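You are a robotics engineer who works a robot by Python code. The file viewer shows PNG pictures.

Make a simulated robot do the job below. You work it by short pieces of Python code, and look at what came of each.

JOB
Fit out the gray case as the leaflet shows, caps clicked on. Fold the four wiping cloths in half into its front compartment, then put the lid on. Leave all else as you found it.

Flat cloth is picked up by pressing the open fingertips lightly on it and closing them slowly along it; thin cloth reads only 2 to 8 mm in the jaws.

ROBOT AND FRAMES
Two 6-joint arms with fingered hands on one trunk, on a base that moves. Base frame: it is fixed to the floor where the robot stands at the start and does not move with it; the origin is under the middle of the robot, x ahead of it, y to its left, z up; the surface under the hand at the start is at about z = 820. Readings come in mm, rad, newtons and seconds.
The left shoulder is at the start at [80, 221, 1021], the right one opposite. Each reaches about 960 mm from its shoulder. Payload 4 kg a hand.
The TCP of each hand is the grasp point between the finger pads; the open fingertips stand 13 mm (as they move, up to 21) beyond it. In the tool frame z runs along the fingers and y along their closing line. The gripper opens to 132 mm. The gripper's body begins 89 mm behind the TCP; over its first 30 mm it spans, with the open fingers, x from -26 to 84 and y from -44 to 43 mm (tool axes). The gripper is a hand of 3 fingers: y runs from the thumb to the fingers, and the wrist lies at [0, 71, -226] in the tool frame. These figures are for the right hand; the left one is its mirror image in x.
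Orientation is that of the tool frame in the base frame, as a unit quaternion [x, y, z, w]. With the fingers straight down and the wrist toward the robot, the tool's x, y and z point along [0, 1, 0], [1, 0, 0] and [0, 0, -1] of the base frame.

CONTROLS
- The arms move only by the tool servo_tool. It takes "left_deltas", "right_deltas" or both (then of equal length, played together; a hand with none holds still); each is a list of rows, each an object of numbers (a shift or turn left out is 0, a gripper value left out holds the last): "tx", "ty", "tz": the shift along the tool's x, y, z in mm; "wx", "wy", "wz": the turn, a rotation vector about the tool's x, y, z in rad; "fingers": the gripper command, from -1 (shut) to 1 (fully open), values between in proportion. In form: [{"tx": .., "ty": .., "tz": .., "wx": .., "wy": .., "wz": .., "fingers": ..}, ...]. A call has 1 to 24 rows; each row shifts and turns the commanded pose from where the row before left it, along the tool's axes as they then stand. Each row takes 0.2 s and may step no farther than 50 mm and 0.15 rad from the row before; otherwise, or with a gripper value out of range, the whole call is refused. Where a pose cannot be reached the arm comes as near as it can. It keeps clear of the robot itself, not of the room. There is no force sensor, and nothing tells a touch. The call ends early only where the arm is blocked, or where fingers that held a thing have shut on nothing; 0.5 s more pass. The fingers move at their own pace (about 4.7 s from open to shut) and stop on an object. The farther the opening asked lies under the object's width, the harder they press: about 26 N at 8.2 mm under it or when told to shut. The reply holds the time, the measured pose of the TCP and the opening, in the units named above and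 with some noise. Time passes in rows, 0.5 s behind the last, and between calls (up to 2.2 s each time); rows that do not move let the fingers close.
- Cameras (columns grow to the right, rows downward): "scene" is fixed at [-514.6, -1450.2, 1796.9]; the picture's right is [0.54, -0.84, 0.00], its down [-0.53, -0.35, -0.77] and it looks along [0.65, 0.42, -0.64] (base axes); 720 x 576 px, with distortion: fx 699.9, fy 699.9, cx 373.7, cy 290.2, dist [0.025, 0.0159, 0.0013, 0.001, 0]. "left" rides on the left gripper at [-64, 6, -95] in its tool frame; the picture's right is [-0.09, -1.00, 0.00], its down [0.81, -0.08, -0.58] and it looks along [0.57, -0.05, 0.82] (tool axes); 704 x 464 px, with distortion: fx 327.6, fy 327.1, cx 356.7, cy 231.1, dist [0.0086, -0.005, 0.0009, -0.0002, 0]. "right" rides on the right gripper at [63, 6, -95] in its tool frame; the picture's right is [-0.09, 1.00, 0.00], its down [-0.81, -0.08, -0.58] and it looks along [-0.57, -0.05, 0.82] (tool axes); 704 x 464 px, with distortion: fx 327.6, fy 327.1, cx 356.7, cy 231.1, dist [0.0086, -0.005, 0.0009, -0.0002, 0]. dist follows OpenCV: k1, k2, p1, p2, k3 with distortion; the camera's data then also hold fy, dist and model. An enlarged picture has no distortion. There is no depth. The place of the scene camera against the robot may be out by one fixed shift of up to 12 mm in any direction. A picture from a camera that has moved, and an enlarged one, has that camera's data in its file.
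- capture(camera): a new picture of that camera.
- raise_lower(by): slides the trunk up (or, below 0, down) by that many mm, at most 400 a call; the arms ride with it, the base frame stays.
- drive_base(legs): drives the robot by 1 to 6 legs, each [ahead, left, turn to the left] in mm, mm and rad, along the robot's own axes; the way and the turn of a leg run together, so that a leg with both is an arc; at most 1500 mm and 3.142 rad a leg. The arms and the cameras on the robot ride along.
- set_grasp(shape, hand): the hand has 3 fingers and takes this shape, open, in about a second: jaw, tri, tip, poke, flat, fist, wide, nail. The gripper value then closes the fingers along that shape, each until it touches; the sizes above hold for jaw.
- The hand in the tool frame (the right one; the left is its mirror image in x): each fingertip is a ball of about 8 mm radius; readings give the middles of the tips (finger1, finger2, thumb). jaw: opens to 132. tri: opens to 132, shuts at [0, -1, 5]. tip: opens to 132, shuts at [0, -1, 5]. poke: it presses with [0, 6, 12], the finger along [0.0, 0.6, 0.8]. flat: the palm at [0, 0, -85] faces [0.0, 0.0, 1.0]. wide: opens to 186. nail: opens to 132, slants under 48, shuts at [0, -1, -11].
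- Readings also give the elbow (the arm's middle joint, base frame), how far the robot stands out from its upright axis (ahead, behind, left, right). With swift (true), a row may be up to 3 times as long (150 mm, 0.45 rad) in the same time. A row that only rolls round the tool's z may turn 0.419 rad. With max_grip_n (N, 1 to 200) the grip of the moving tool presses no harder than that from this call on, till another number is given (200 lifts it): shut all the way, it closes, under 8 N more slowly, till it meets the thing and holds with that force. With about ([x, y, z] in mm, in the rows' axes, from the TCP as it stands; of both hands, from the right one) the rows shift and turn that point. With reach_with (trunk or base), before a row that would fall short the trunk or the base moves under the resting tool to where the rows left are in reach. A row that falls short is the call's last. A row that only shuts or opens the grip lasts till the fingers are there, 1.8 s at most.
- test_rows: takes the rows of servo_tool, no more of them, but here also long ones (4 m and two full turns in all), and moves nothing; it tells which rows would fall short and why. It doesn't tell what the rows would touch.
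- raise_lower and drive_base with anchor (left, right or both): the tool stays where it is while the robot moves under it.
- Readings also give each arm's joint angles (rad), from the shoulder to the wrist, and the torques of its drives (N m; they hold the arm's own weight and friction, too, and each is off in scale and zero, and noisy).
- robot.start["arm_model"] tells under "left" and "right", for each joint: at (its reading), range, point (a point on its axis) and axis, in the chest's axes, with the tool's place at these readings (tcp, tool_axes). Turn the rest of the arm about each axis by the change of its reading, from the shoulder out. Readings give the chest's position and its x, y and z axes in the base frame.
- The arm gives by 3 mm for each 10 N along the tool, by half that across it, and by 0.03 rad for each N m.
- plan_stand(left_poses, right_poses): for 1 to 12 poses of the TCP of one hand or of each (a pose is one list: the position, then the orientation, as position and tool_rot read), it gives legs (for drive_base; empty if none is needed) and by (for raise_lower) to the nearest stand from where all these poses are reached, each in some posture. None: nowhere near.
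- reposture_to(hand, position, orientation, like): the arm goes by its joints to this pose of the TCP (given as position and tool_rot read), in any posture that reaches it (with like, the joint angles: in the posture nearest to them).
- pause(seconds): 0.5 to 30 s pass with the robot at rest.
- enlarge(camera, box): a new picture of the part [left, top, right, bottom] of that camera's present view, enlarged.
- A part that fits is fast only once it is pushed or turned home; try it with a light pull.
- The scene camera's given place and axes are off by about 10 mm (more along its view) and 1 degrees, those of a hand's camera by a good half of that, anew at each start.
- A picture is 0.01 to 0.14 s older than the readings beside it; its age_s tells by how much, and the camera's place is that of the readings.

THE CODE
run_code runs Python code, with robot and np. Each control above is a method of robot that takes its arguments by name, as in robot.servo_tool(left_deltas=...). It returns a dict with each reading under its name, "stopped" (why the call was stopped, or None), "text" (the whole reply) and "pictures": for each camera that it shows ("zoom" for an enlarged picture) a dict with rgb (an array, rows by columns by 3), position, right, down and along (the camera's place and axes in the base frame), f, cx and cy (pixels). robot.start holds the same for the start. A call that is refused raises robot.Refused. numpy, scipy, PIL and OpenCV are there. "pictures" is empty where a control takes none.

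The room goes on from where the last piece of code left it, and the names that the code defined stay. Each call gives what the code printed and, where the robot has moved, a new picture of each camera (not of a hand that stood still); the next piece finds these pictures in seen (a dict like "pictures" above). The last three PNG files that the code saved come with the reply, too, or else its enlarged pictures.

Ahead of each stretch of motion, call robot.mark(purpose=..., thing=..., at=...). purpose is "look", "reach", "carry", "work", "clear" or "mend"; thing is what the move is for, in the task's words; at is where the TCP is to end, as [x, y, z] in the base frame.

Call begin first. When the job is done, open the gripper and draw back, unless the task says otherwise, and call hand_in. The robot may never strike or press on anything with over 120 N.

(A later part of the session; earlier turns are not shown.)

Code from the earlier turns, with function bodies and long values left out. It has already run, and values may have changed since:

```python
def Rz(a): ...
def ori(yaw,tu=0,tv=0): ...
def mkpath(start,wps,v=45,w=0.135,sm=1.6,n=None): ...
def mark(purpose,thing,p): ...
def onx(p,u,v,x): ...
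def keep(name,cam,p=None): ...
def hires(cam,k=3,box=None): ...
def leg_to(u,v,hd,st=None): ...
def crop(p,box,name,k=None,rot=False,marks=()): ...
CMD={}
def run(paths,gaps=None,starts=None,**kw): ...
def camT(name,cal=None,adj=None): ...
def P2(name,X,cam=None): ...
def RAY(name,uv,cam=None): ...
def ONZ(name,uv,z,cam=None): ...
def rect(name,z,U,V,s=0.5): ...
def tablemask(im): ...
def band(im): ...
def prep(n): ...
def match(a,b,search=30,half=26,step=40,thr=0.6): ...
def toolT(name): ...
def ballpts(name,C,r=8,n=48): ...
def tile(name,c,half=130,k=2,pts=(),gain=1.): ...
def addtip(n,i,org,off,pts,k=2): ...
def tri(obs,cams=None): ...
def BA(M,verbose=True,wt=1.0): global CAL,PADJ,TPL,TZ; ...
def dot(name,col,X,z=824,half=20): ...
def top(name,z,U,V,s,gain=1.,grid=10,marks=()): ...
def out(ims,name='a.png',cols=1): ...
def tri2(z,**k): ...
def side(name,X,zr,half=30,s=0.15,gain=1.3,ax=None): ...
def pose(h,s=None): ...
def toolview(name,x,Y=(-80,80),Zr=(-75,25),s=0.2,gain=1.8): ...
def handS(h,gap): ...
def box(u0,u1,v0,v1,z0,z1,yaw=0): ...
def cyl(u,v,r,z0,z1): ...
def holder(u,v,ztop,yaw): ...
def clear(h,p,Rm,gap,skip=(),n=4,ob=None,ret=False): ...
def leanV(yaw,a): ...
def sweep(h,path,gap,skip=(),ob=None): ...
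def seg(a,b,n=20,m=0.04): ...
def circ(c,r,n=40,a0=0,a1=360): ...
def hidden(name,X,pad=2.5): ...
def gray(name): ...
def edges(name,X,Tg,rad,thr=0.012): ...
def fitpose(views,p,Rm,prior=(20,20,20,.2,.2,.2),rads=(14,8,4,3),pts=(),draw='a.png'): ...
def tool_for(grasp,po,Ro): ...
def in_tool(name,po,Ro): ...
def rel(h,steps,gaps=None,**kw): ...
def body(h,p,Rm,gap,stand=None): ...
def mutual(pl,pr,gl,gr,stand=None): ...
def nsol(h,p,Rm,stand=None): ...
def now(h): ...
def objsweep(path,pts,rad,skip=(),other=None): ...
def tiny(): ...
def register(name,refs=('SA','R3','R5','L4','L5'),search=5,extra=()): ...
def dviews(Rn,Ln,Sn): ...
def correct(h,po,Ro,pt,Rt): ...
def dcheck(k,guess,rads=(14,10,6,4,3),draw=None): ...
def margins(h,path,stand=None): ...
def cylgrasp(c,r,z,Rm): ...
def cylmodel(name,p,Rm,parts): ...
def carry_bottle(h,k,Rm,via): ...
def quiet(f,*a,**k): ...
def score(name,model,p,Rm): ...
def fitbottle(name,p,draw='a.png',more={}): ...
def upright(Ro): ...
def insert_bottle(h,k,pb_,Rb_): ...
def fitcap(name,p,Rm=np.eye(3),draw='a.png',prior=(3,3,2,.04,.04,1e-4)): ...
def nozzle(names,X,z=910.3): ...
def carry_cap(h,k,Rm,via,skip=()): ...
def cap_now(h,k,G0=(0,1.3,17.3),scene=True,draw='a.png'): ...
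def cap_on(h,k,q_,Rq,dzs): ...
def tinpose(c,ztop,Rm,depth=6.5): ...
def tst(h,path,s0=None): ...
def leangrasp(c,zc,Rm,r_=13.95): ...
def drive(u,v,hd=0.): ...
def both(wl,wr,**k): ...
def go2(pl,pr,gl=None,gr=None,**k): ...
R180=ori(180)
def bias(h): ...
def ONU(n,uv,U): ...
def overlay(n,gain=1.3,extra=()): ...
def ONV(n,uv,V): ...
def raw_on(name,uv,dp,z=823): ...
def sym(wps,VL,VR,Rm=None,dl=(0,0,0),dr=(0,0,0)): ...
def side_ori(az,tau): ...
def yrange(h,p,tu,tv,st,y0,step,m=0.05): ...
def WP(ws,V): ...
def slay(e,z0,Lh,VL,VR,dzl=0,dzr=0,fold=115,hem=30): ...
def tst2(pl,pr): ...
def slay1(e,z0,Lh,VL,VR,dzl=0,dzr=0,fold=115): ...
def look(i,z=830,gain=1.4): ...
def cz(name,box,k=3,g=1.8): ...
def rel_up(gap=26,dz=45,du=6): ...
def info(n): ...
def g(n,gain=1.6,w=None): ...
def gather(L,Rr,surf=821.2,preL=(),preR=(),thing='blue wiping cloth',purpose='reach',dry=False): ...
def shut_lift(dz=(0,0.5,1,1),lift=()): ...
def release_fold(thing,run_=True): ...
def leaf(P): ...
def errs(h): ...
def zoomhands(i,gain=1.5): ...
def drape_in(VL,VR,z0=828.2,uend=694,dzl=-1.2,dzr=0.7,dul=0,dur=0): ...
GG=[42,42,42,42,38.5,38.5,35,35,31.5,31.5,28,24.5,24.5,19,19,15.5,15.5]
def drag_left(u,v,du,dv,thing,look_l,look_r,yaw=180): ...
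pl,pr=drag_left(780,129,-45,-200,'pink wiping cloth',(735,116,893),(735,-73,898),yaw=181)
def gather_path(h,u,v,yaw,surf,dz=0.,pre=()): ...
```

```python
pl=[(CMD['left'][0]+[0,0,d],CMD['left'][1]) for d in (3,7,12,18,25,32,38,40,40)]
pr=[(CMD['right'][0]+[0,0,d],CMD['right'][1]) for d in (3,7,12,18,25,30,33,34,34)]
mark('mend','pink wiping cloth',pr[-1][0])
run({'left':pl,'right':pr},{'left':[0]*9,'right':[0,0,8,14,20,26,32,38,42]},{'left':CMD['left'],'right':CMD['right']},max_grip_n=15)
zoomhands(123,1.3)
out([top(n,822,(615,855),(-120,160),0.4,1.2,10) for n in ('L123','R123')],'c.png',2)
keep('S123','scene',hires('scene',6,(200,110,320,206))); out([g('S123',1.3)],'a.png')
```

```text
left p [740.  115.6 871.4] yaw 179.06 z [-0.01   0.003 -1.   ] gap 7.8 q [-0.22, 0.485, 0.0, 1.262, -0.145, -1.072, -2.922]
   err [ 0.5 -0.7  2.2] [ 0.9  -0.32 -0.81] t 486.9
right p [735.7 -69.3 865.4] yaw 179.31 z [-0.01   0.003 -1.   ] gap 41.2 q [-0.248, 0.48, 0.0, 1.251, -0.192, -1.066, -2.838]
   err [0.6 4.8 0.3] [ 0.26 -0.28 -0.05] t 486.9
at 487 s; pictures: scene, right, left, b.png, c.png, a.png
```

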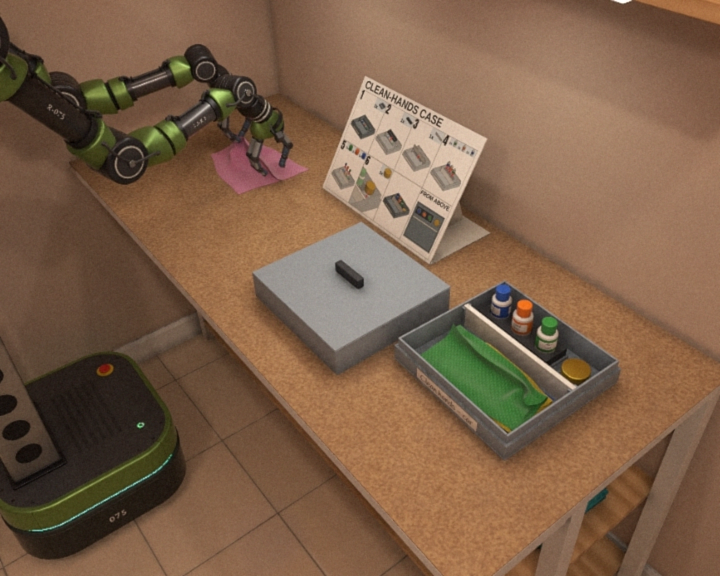

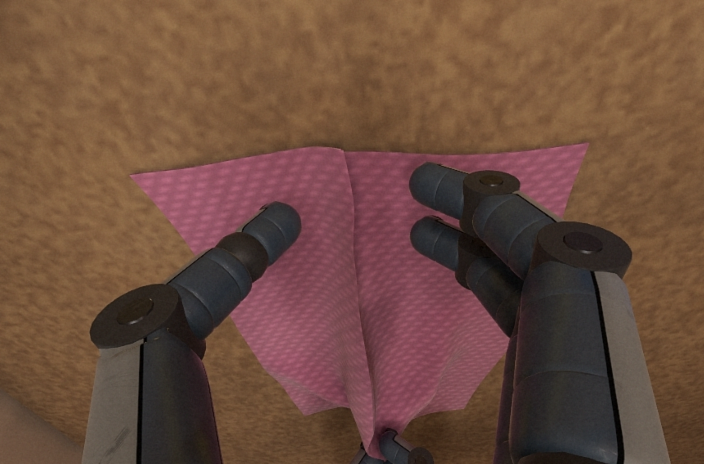

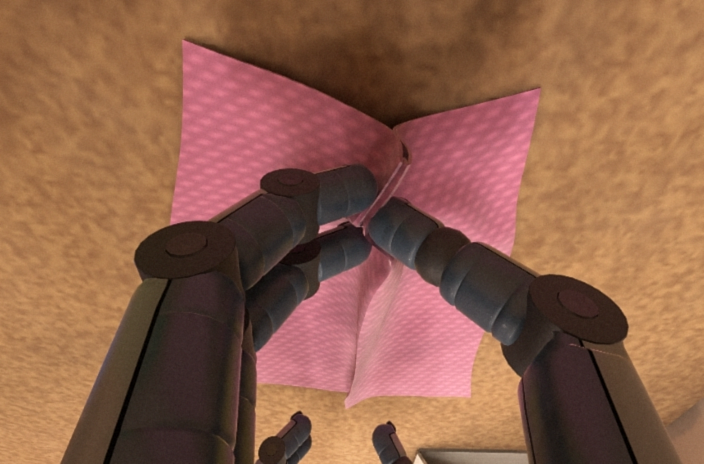

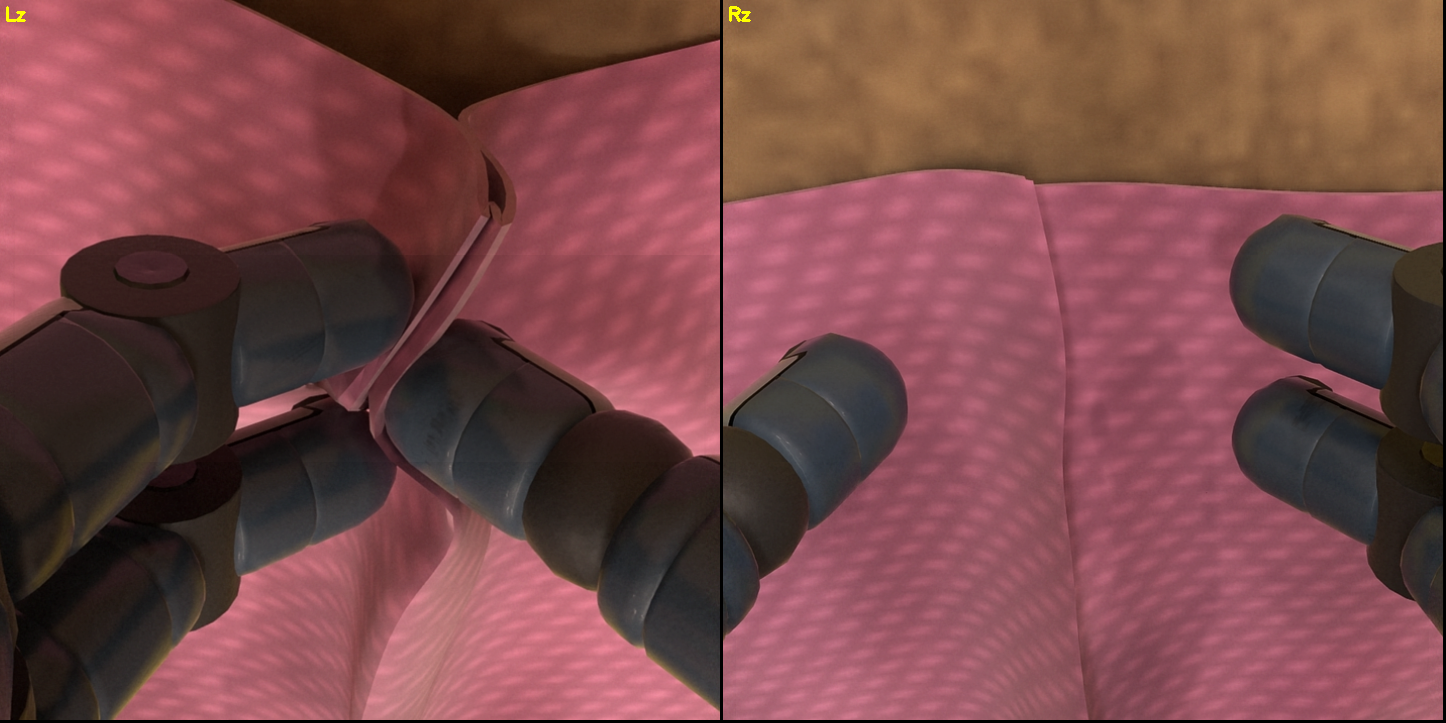

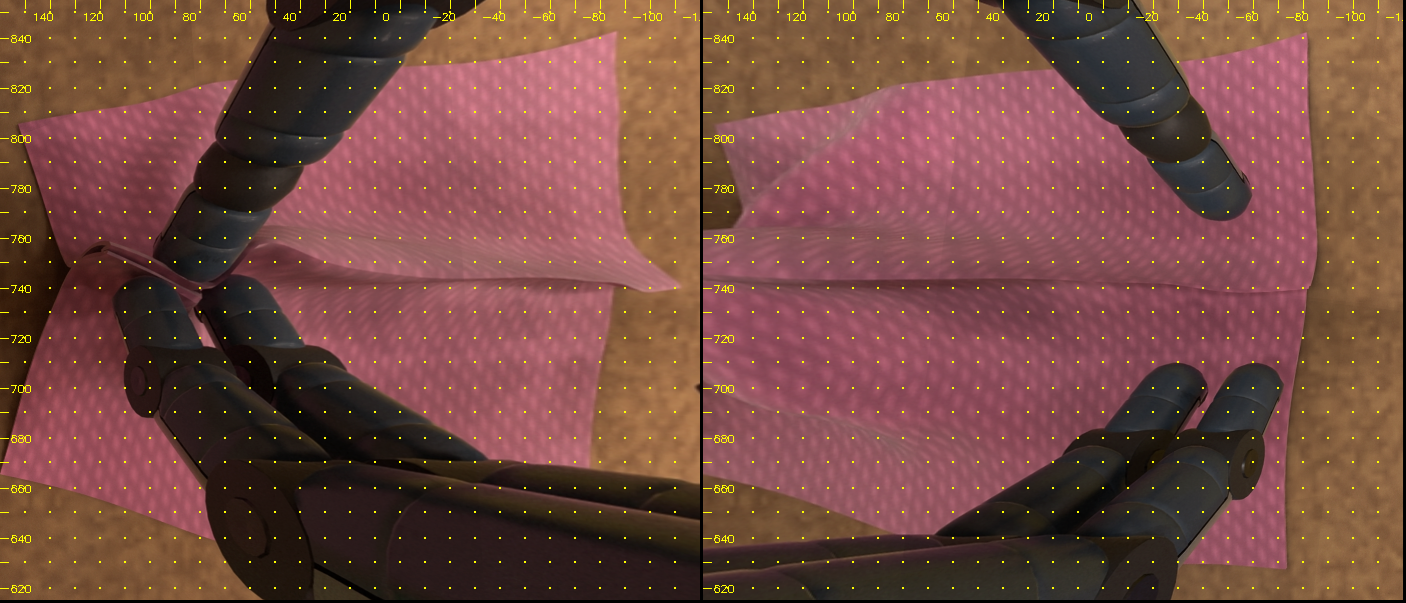

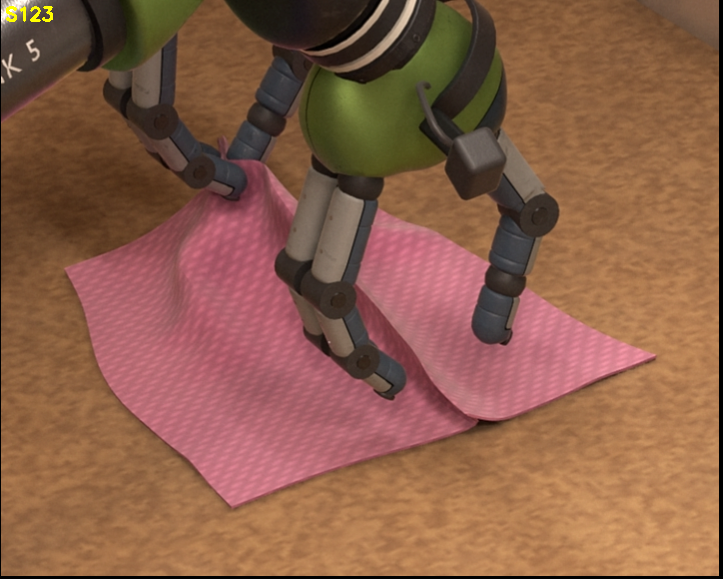

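```python
ep,eR=errs('right'); Rm=eR.T@ori(180,0.5); p=np.array([733,-54.5,821.2+9.7])-ep
pr=mkpath(CMD['right'],[(p+[0,0,18],Rm,12)],sm=1.0); n=len(pr)
Gc=[31,31,31,31,28,28,24.5,24.5,21,21,18,18,15,15]
pr+=[(p+[0,0,d],Rm) for d in (11,6,2.5)+(0,)*(len(Gc)-3)]
G=list(np.linspace(38,31,n))+Gc
print(tst('right',pr),len(pr))
mark('mend','pink wiping cloth',p)
run({'right':pr},{'right':G},{'right':CMD['right']},max_grip_n=20)
zoomhands(124,1.3)
out([top(n,822,(615,855),(-120,160),0.4,1.2,10) for n in ('L124','R124')],'c.png',2)
keep('S124','scene',hires('scene',6,(200,110,320,206))); out([g('S124',1.3)],'a.png')
```

```text
(True, 'every row is in reach') 17
right p [733.7 -54.  834.4] yaw -179.70 z [ 0.01  0.   -1.  ] gap 11.4 q [-0.276, 0.476, 0.0, 1.162, -0.22, -0.96, -2.798]
   err [1.3 5.3 3.8] [ 0.28 -0.35  0.25] t 491.2
at 491 s; pictures: scene, right, b.png, c.png, a.png
```

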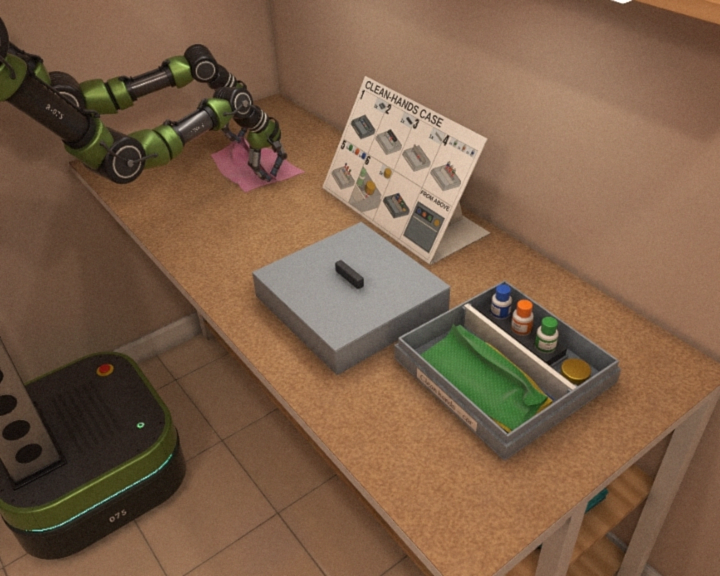

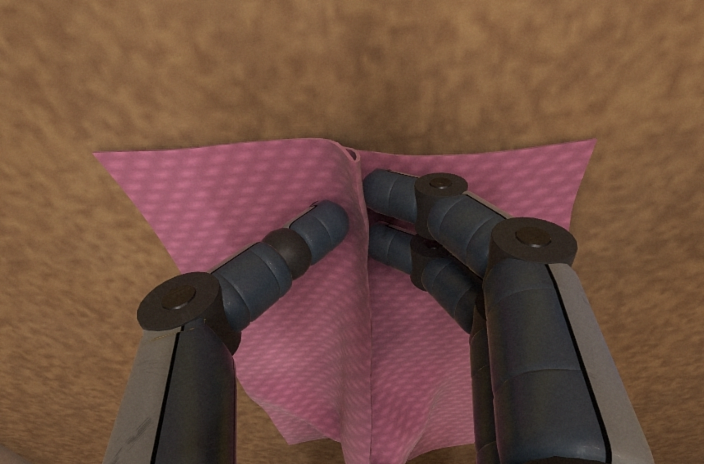

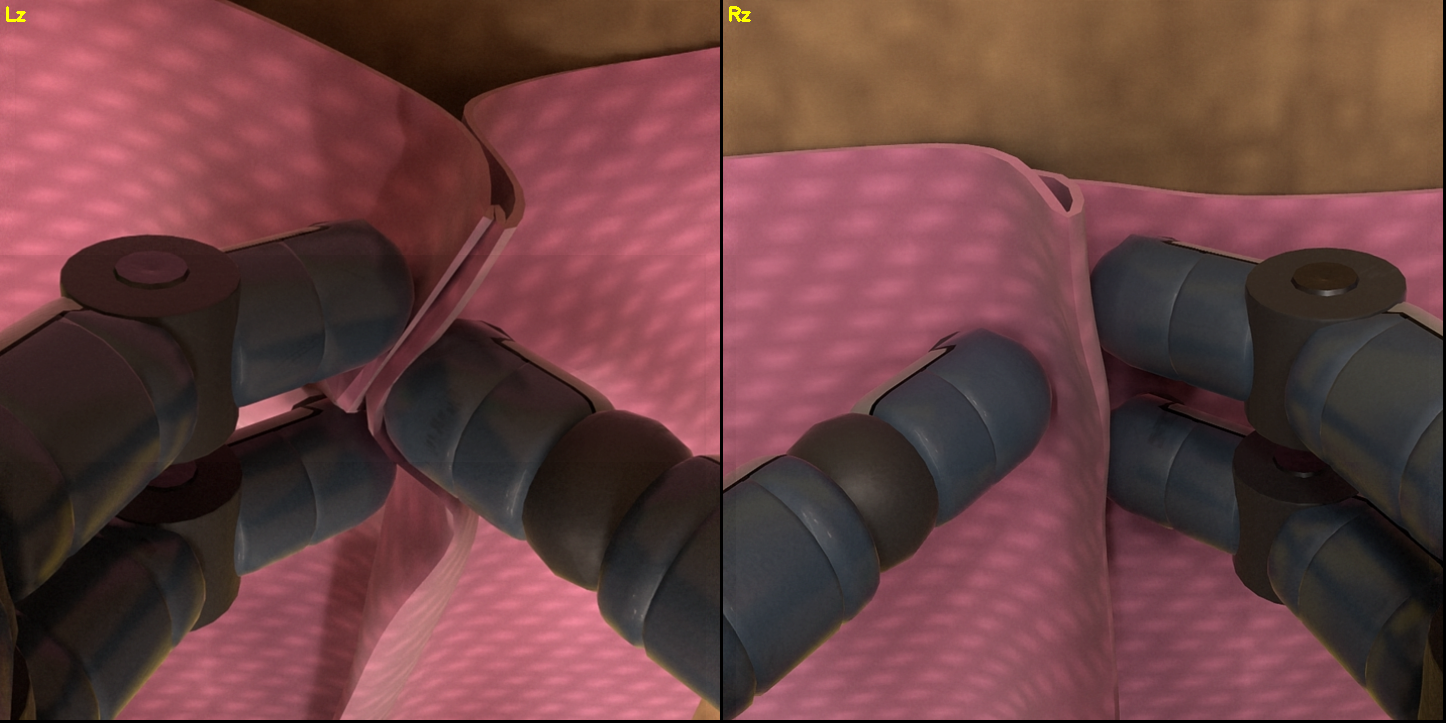

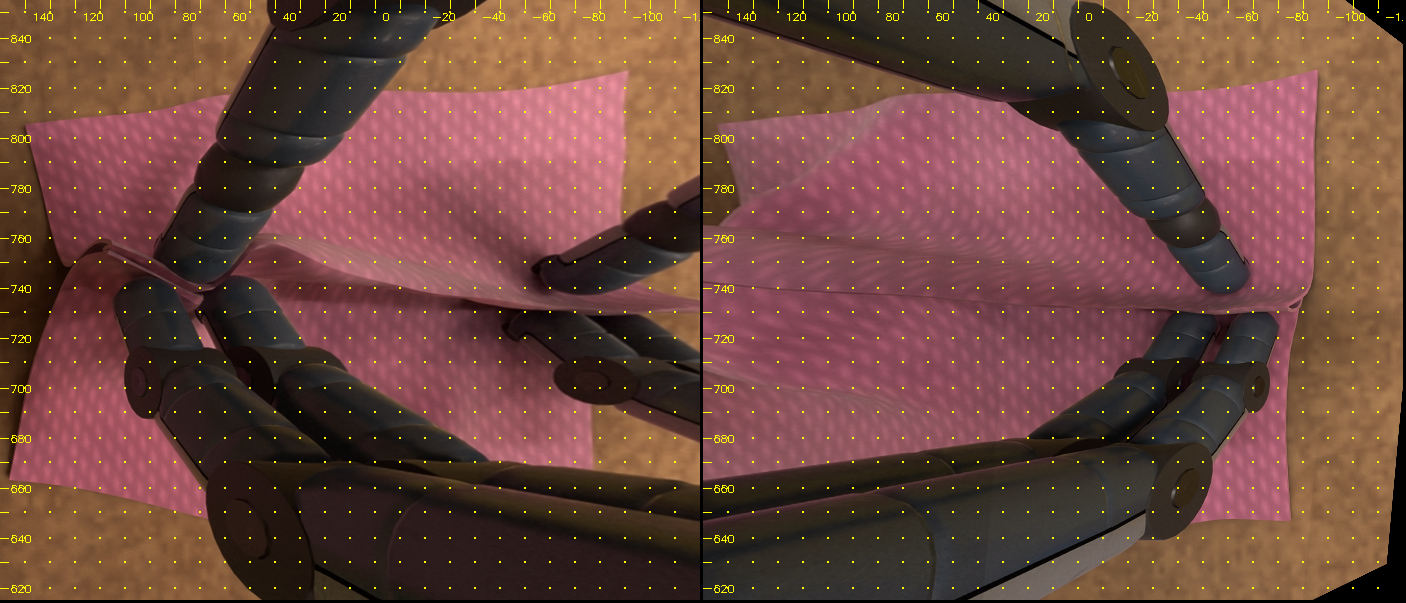

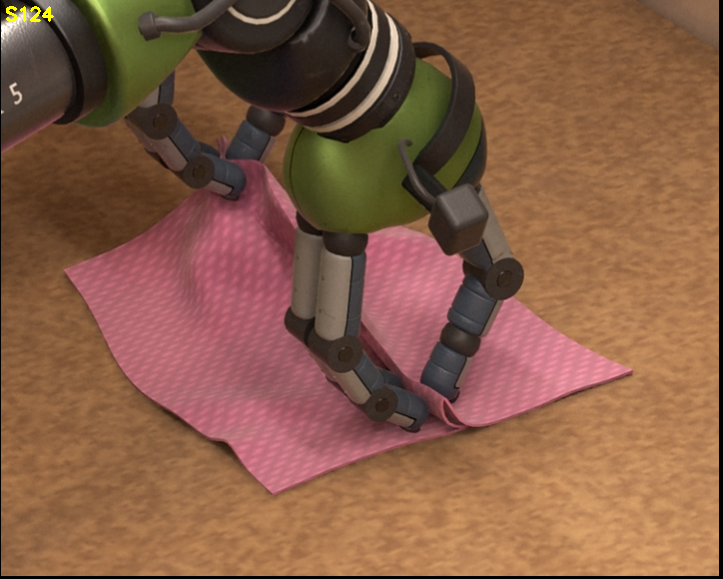

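```python
p,Rm=CMD['right']
pr=[(p+[0,0,d],Rm) for d in (0,0.5,1,1)]
run({'right':pr},{'right':[0]*4},{'right':CMD['right']},max_grip_n=15)
p,Rm=CMD['right']
pr=[(p+np.array(d),Rm) for d in ([0,0,3],[0.5,-1,8],[1,-3,15],[2,-6,24],[3,-9,33],[4,-11,39])]
mark('carry','pink wiping cloth',[698,-846,866]); run({'right':pr},None,{'right':CMD['right']},max_grip_n=15)
zoomhands(125,1.3)
out([top(n,822,(615,855),(-120,160),0.4,1.2,10) for n in ('L125','R125')],'c.png',2)
keep('S125','scene',hires('scene',6,(200,110,320,206))); out([g('S125',1.3)],'a.png')
```

```text
right p [734.2 -54.1 834. ] yaw -179.70 z [ 0.011  0.002 -1.   ] gap 7.7 q [-0.276, 0.475, 0.0, 1.164, -0.22, -0.958, -2.798]
   err [1.8 5.2 2.4] [ 0.37 -0.41  0.25] t 492.4
right p [737.  -65.1 870.8] yaw -179.70 z [ 0.006  0.001 -1.   ] gap 5.6 q [-0.255, 0.476, 0.0, 1.271, -0.19, -1.063, -2.848]
   err [0.6 5.2 0.2] [ 0.31 -0.1   0.25] t 494.1
at 494 s; pictures: scene, right, b.png, c.png, a.png
```

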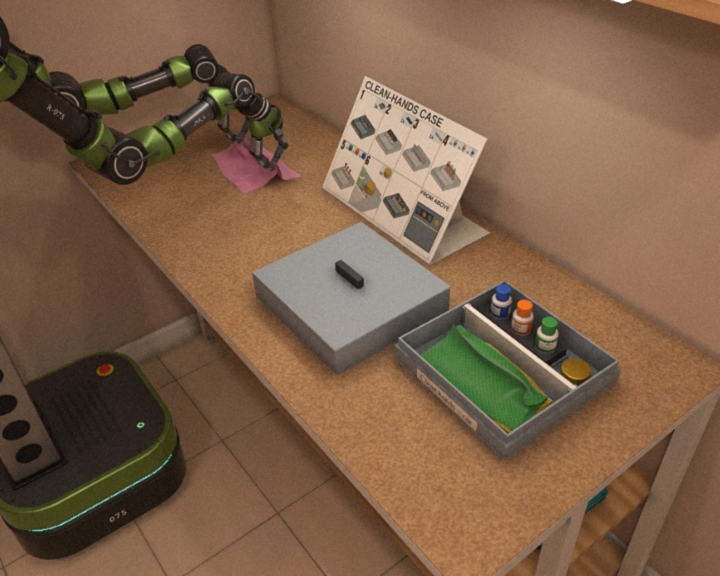

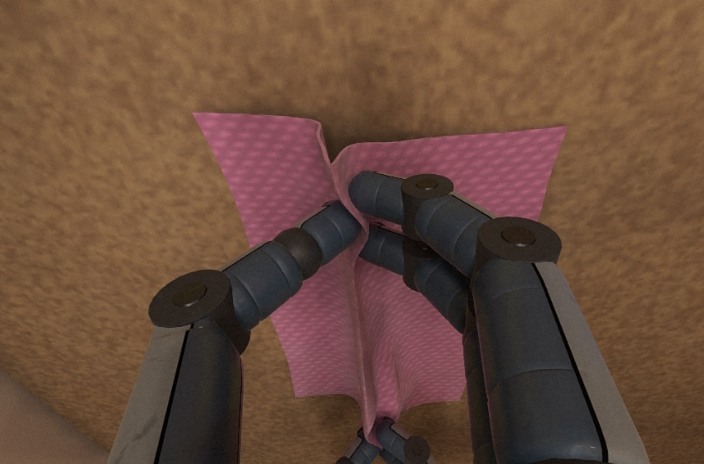

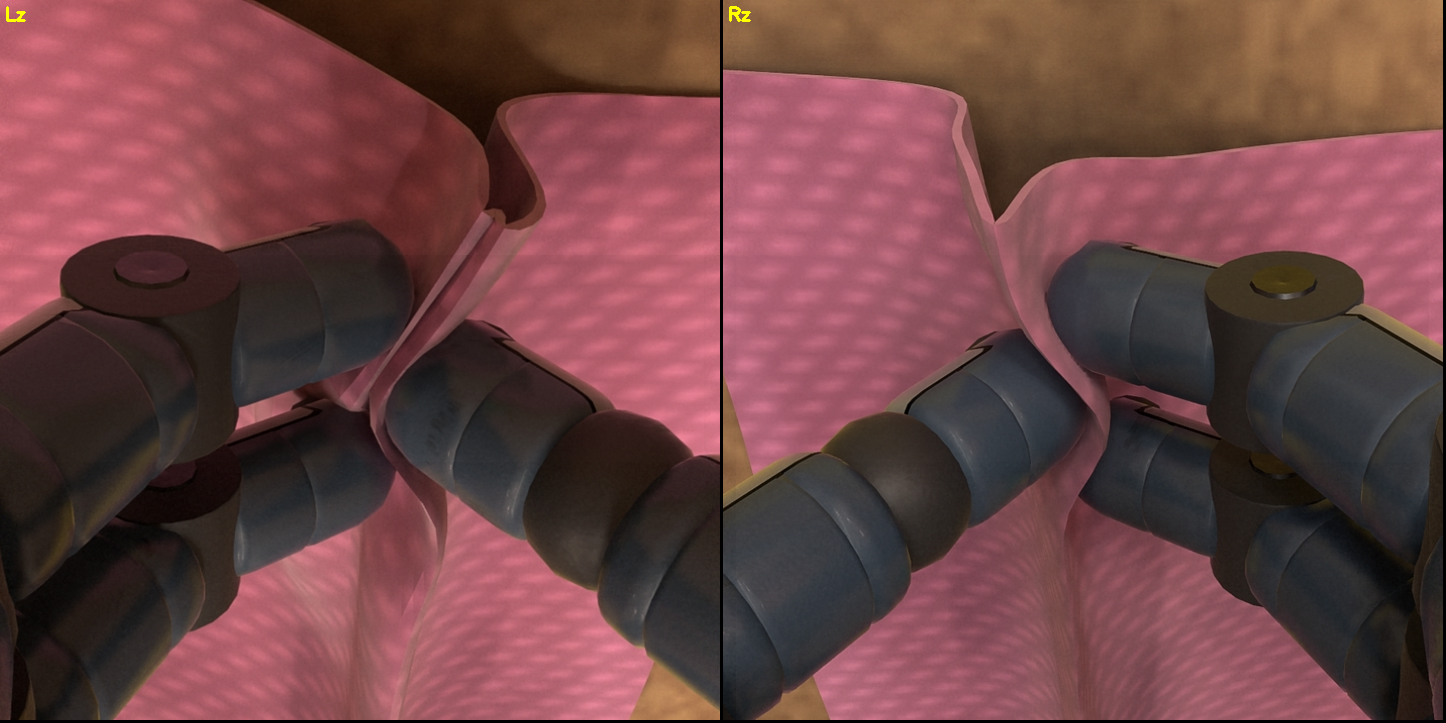

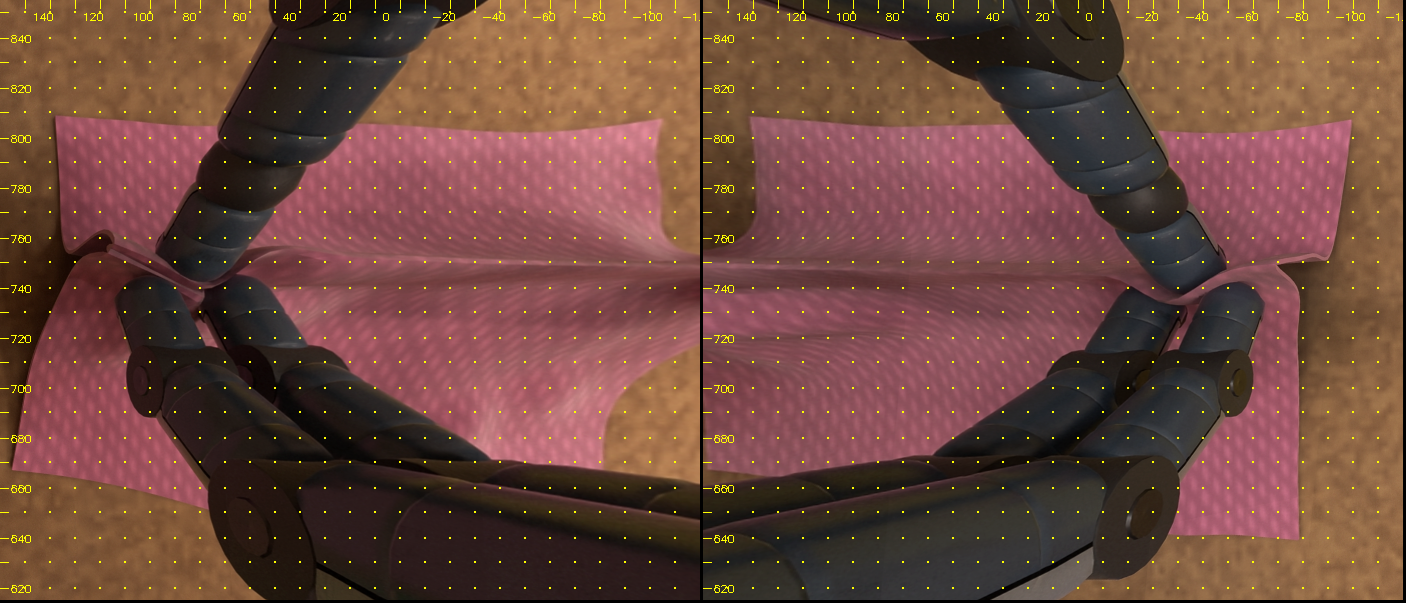

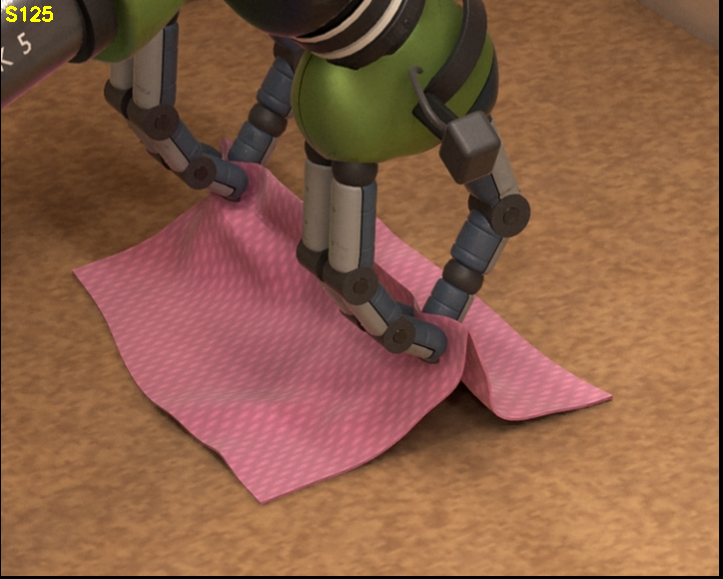

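```python
pL,RL_=CMD['left']; pR,RR_=CMD['right']
pl=[(pL+[0,0,d],RL_) for d in (-1,-1,0,4)]; pr=[(pR+[0,0,d],RR_) for d in (-1,-1,0,4)]
a=mkpath(pl[-1],[(pL+[0,0,22],RL_,14),(np.array([680,35,888.]),R180,24)],n=7); b=mkpath(pr[-1],[(pR+[0,0,22],RR_,14),(np.array([660,-158,900.]),ori(170),24)],n=7)
pl+=a; pr+=b; G=[12,18,24,26]+[26]*7
ok=tst2(pl,pr); sweep('right',pr,26)
if ok:
    mark('mend','pink wiping cloth',pl[-1][0]); go2(pl,pr,G)
    keep('L126','left',hires('left',2)); keep('R126','right',hires('right',2))
    out([top(n,822,(605,865),(-120,170),0.4,1.2,10) for n in ('L126','R126')],'c.png',2)
    keep('S126','scene',hires('scene',6,(200,110,320,206))); out([g('S126',1.3)],'a.png')
```

```text
reach ok 0.09 0.14 11
right clearance [(35.5, 'table', 'f20.0', 0), (122.6, 'leaflet', 'th1.0', 0), (233.2, 'lid', 'cam', 10), (327.5, 'handle', 'cam', 10), (391.3, 'wall', 'wrist', 0), (560.8, 'wL', 'cam', 10)]
left p [679.6  34.5 889.2] yaw 179.72 z [ 0.008  0.011 -1.   ] gap 25.0 q [-0.407, 0.384, 0.0, 1.466, -0.279, -1.196, -2.74]
   err [-0.4 -0.5  1.2] [ 0.65 -0.46 -0.27] t 497.8
right p [ 660.1 -153.7  899.2] yaw 170.09 z [ 0.01   0.002 -1.   ] gap 25.0 q [-0.138, 0.243, 0.0, 1.702, -0.215, -1.267, -2.827]
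   err [ 0.1  4.3 -0.8] [ 0.13 -0.56  0.09] t 497.8
at 498 s; pictures: scene, right, left, c.png, a.png
```

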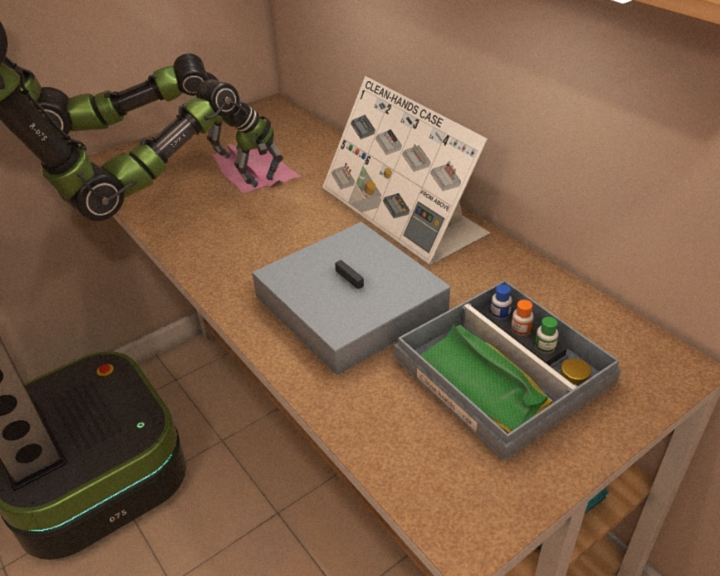

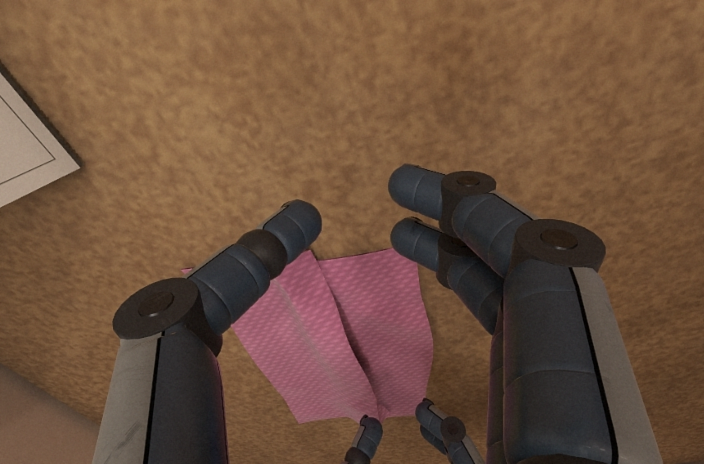

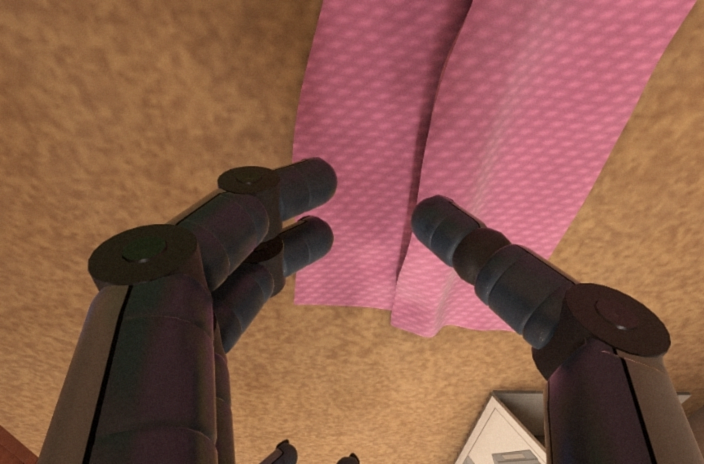

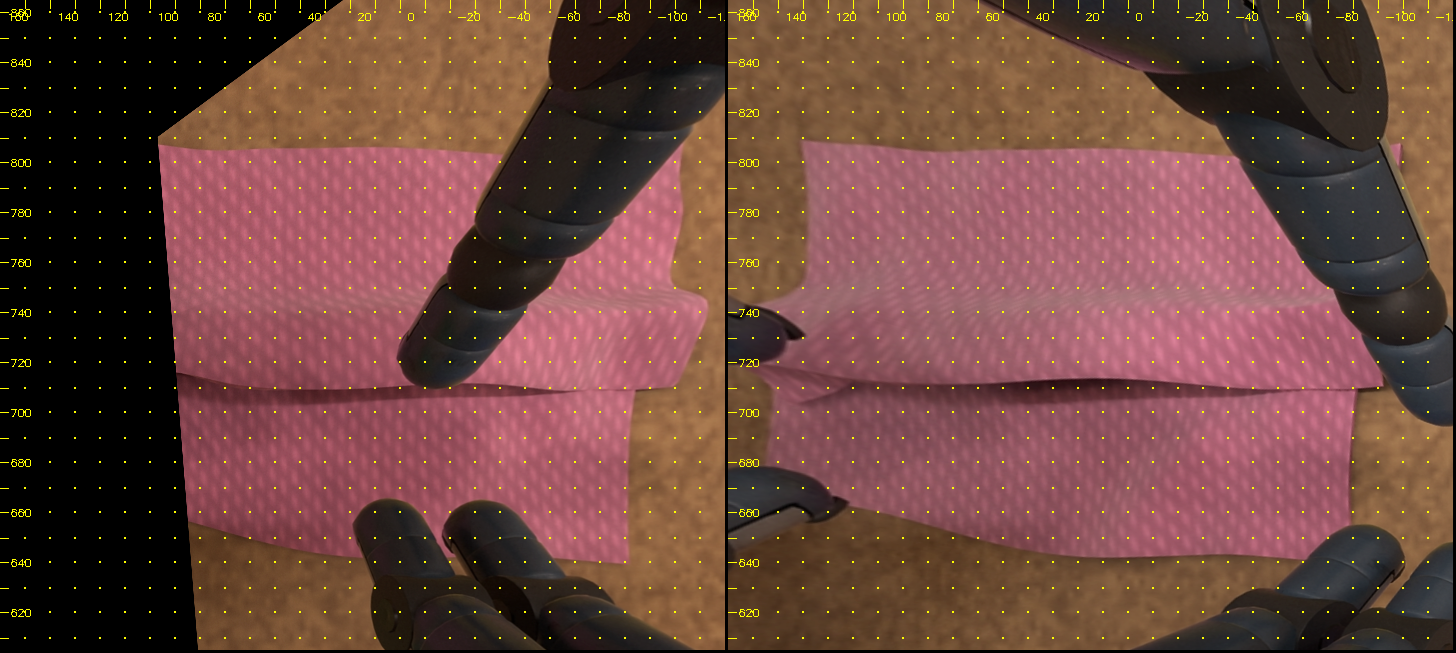

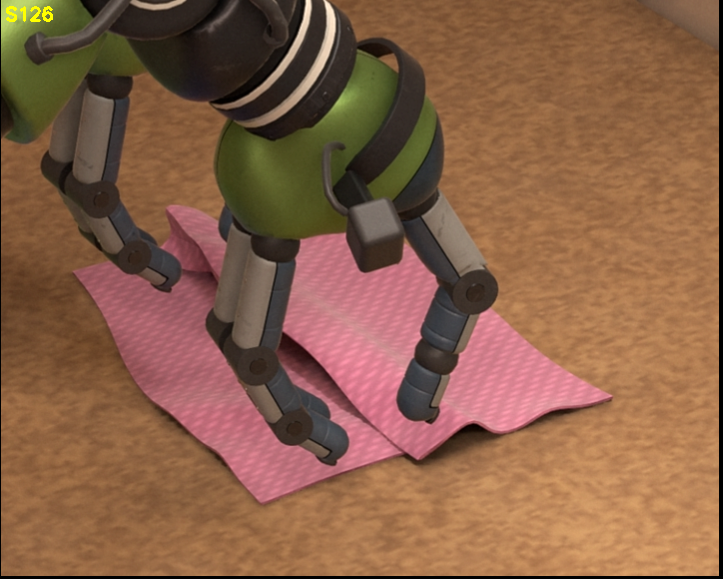

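```python
def spread_path(h,u,v):
    ep,eR=errs(h); Rm=eR.T@ori(180,0); p=np.array([u,v,821.2+11.8])-ep
    return p,Rm
pLs,RLs=spread_path('left',728,113); pRs,RRs=spread_path('right',727,-66)
pl,pr=both([(pLs+[0,0,52],RLs,24),(pLs+[0,0,20],RLs,14)],[(pRs+[0,0,58],RRs,24),(pRs+[0,0,20],RRs,14)],sm=1.2); n=len(pl)
print('min gap',min(np.linalg.norm((a[0]-b[0])[:2]) for a,b in zip(pl,pr)))
Go=[56,56,56,56]+list(np.linspace(62,132,13))+[132,132,126,120,114]
dz=[11,5,1.5,0]+[0]*13+[0,6,18,34,48]
pl+=[(pLs+[0,0,d],RLs) for d in dz]; pr+=[(pRs+[0,0,d],RRs) for d in dz]
G=list(np.minimum(56,25+6*np.arange(1,n+1)))+Go
ok=tst2(pl,pr); sweep('left',pl,G); sweep('right',pr,G); print(n,len(pl))
if ok:
    mark('mend','pink wiping cloth',pLs); go2(pl,pr,G)
    keep('L127','left',hires('left',2)); keep('R127','right',hires('right',2))
    out([top(n,822,(585,875),(-120,170),0.4,1.2,10) for n in ('L127','R127')],'c.png',2)
    keep('S127','scene',hires('scene',6,(200,110,320,206))); out([g('S127',1.3)],'a.png')
```

```text
min gap 183.70332353910194
reach ok 0.11 0.14 31
left clearance [(-2.8, 'table', 'th0.0', 24), (175.4, 'wall', 'cam', 6), (245.4, 'leaflet', 'th1.0', 0), (462.2, 'lid', 'palm', 0), (568.0, 'handle', 'palm', 0), (799.0, 'sL', 'palm', 0)]
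right clearance [(-0.9, 'table', 'th0.0', 23), (104.5, 'leaflet', 'th0.0', 25), (239.0, 'lid', 'cam', 0), (334.5, 'handle', 'cam', 0), (391.7, 'wall', 'wrist', 6), (567.5, 'wL', 'cam', 0)]
9 31
left p [728.2 112.5 882.4] yaw 179.63 z [ 0.002  0.006 -1.   ] gap 115.7 q [-0.234, 0.447, 0.0, 1.351, -0.161, -1.112, -2.906]
   err [-0.2 -1.   2.5] [ 1.   -0.57 -0.64] t 507.6
right p [726.8 -65.8 882.2] yaw -179.86 z [-0.001 -0.002 -1.   ] gap 113.0 q [-0.258, 0.456, 0.0, 1.337, -0.192, -1.119, -2.852]
   err [-0.2  4.5  0.4] [ 0.03 -0.49  0.23] t 507.6
at 508 s; pictures: scene, right, left, c.png, a.png
```

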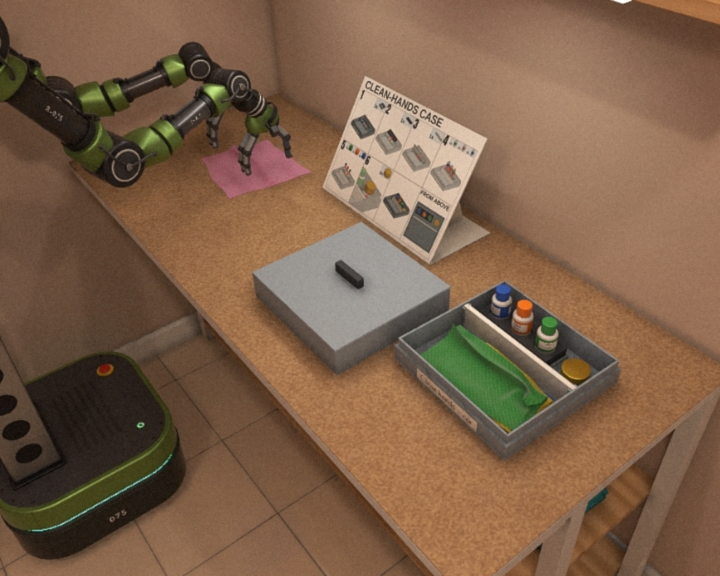

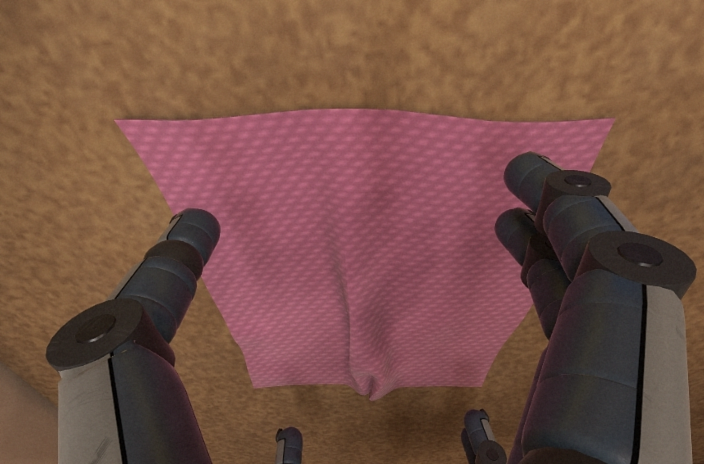

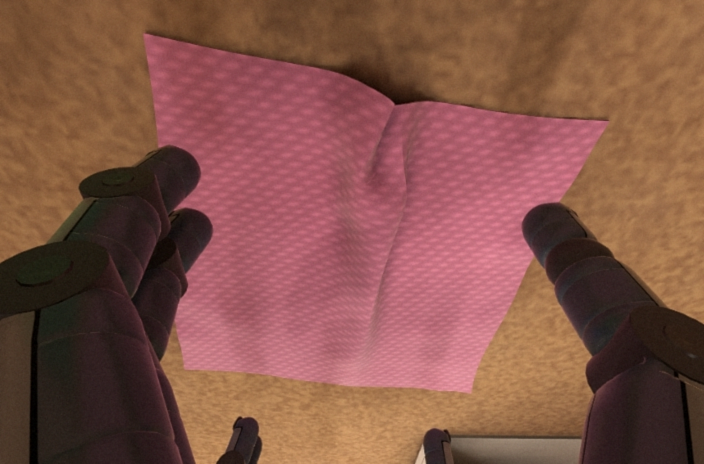

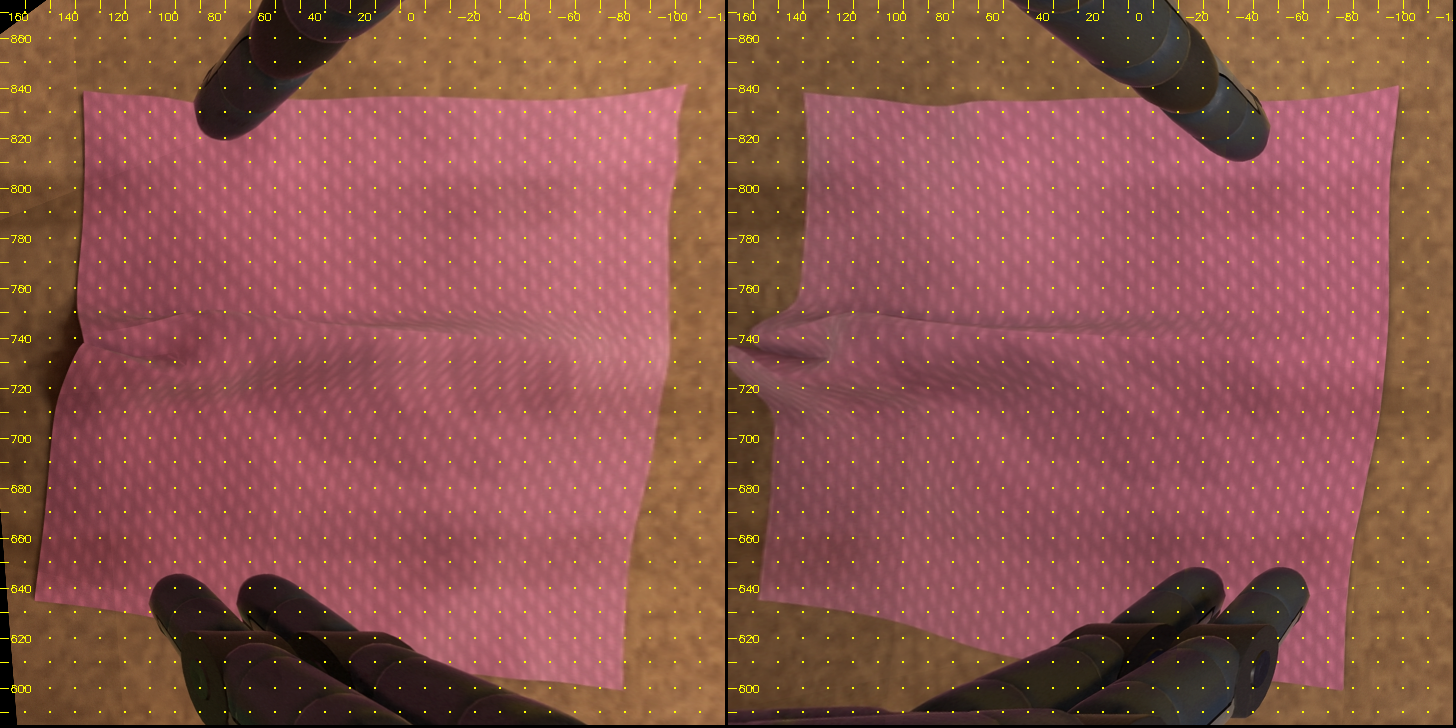

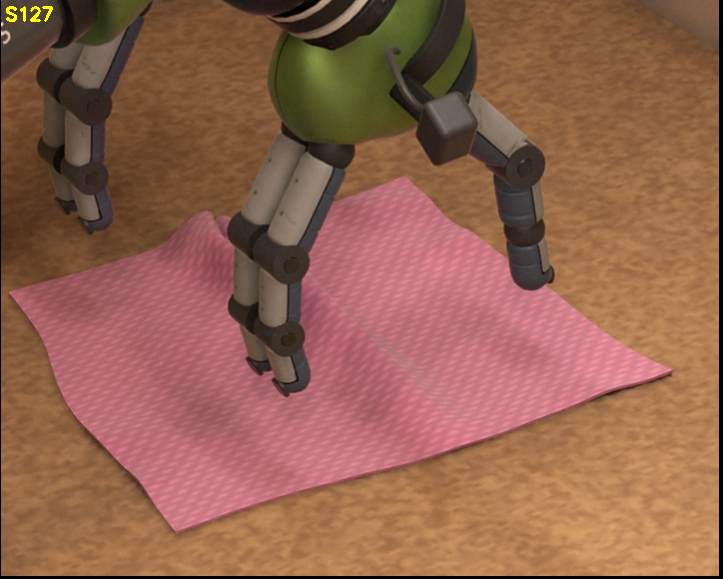

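```python
def gp(h,u,v,yaw,tl,press):
    ep,eR=errs(h); Rm=eR.T@Rz(np.radians(yaw-180))@ori(180,tl); return np.array([u,v,821.2+press])-ep,Rm
pL,RL_=gp('left',734,114,179,-0.3,10.0); pR,RR_=gp('right',720.3,-63,175.5,0.15,9.5)
GL=[28]*9+[28,28,24.5,24.5,19,19,15.5,15.5]; GR=GG
# fingers narrow on the way down
n=13
pl=mkpath(CMD['left'],[(pL+[0,0,24],RL_,3)],n=n); pr=mkpath(CMD['right'],[(pR+[0,0,24],RR_,3)],n=n)
gl=list(np.linspace(107,30,n)); gr=list(np.linspace(107,42,n))
dz=(16,9,3.5)+(0,)*(len(GG)-3)
pl+=[(pL+[0,0,d],RL_) for d in dz]; pr+=[(pR+[0,0,d],RR_) for d in dz]
print('spacing',np.linalg.norm((pL-pR)[:2]))
ok=tst2(pl,pr)
if ok:
    mark('reach','pink wiping cloth',pL); go2(pl,pr,gl+GL,gr+GR,max_grip_n=20)
    zoomhands(128,1.3)
    out([top(n_,822,(595,855),(-120,160),0.4,1.2,10) for n_ in ('L128','R128')],'c.png',2)
    keep('S128','scene',hires('scene',6,(200,110,320,206))); out([g('S128',1.3)],'a.png')
```

```text
spacing 182.98485955174633
reach ok 0.1 0.15 30
left p [735.  114.3 834.8] yaw 179.06 z [-0.004 -0.002 -1.   ] gap 15.1 q [-0.223, 0.468, 0.0, 1.176, -0.152, -0.963, -2.901]
   err [ 0.8 -0.7  6.1] [ 0.88 -0.64 -0.58] t 516.5
right p [721.2 -62.3 834.5] yaw 175.60 z [ 0.001  0.004 -1.   ] gap 12.4 q [-0.274, 0.443, 0.0, 1.215, -0.267, -1.005, -2.712]
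   err [0.7 5.2 4.2] [ 0.3  -0.39  0.33] t 516.5
at 516 s; pictures: scene, right, left, b.png, c.png, a.png
```

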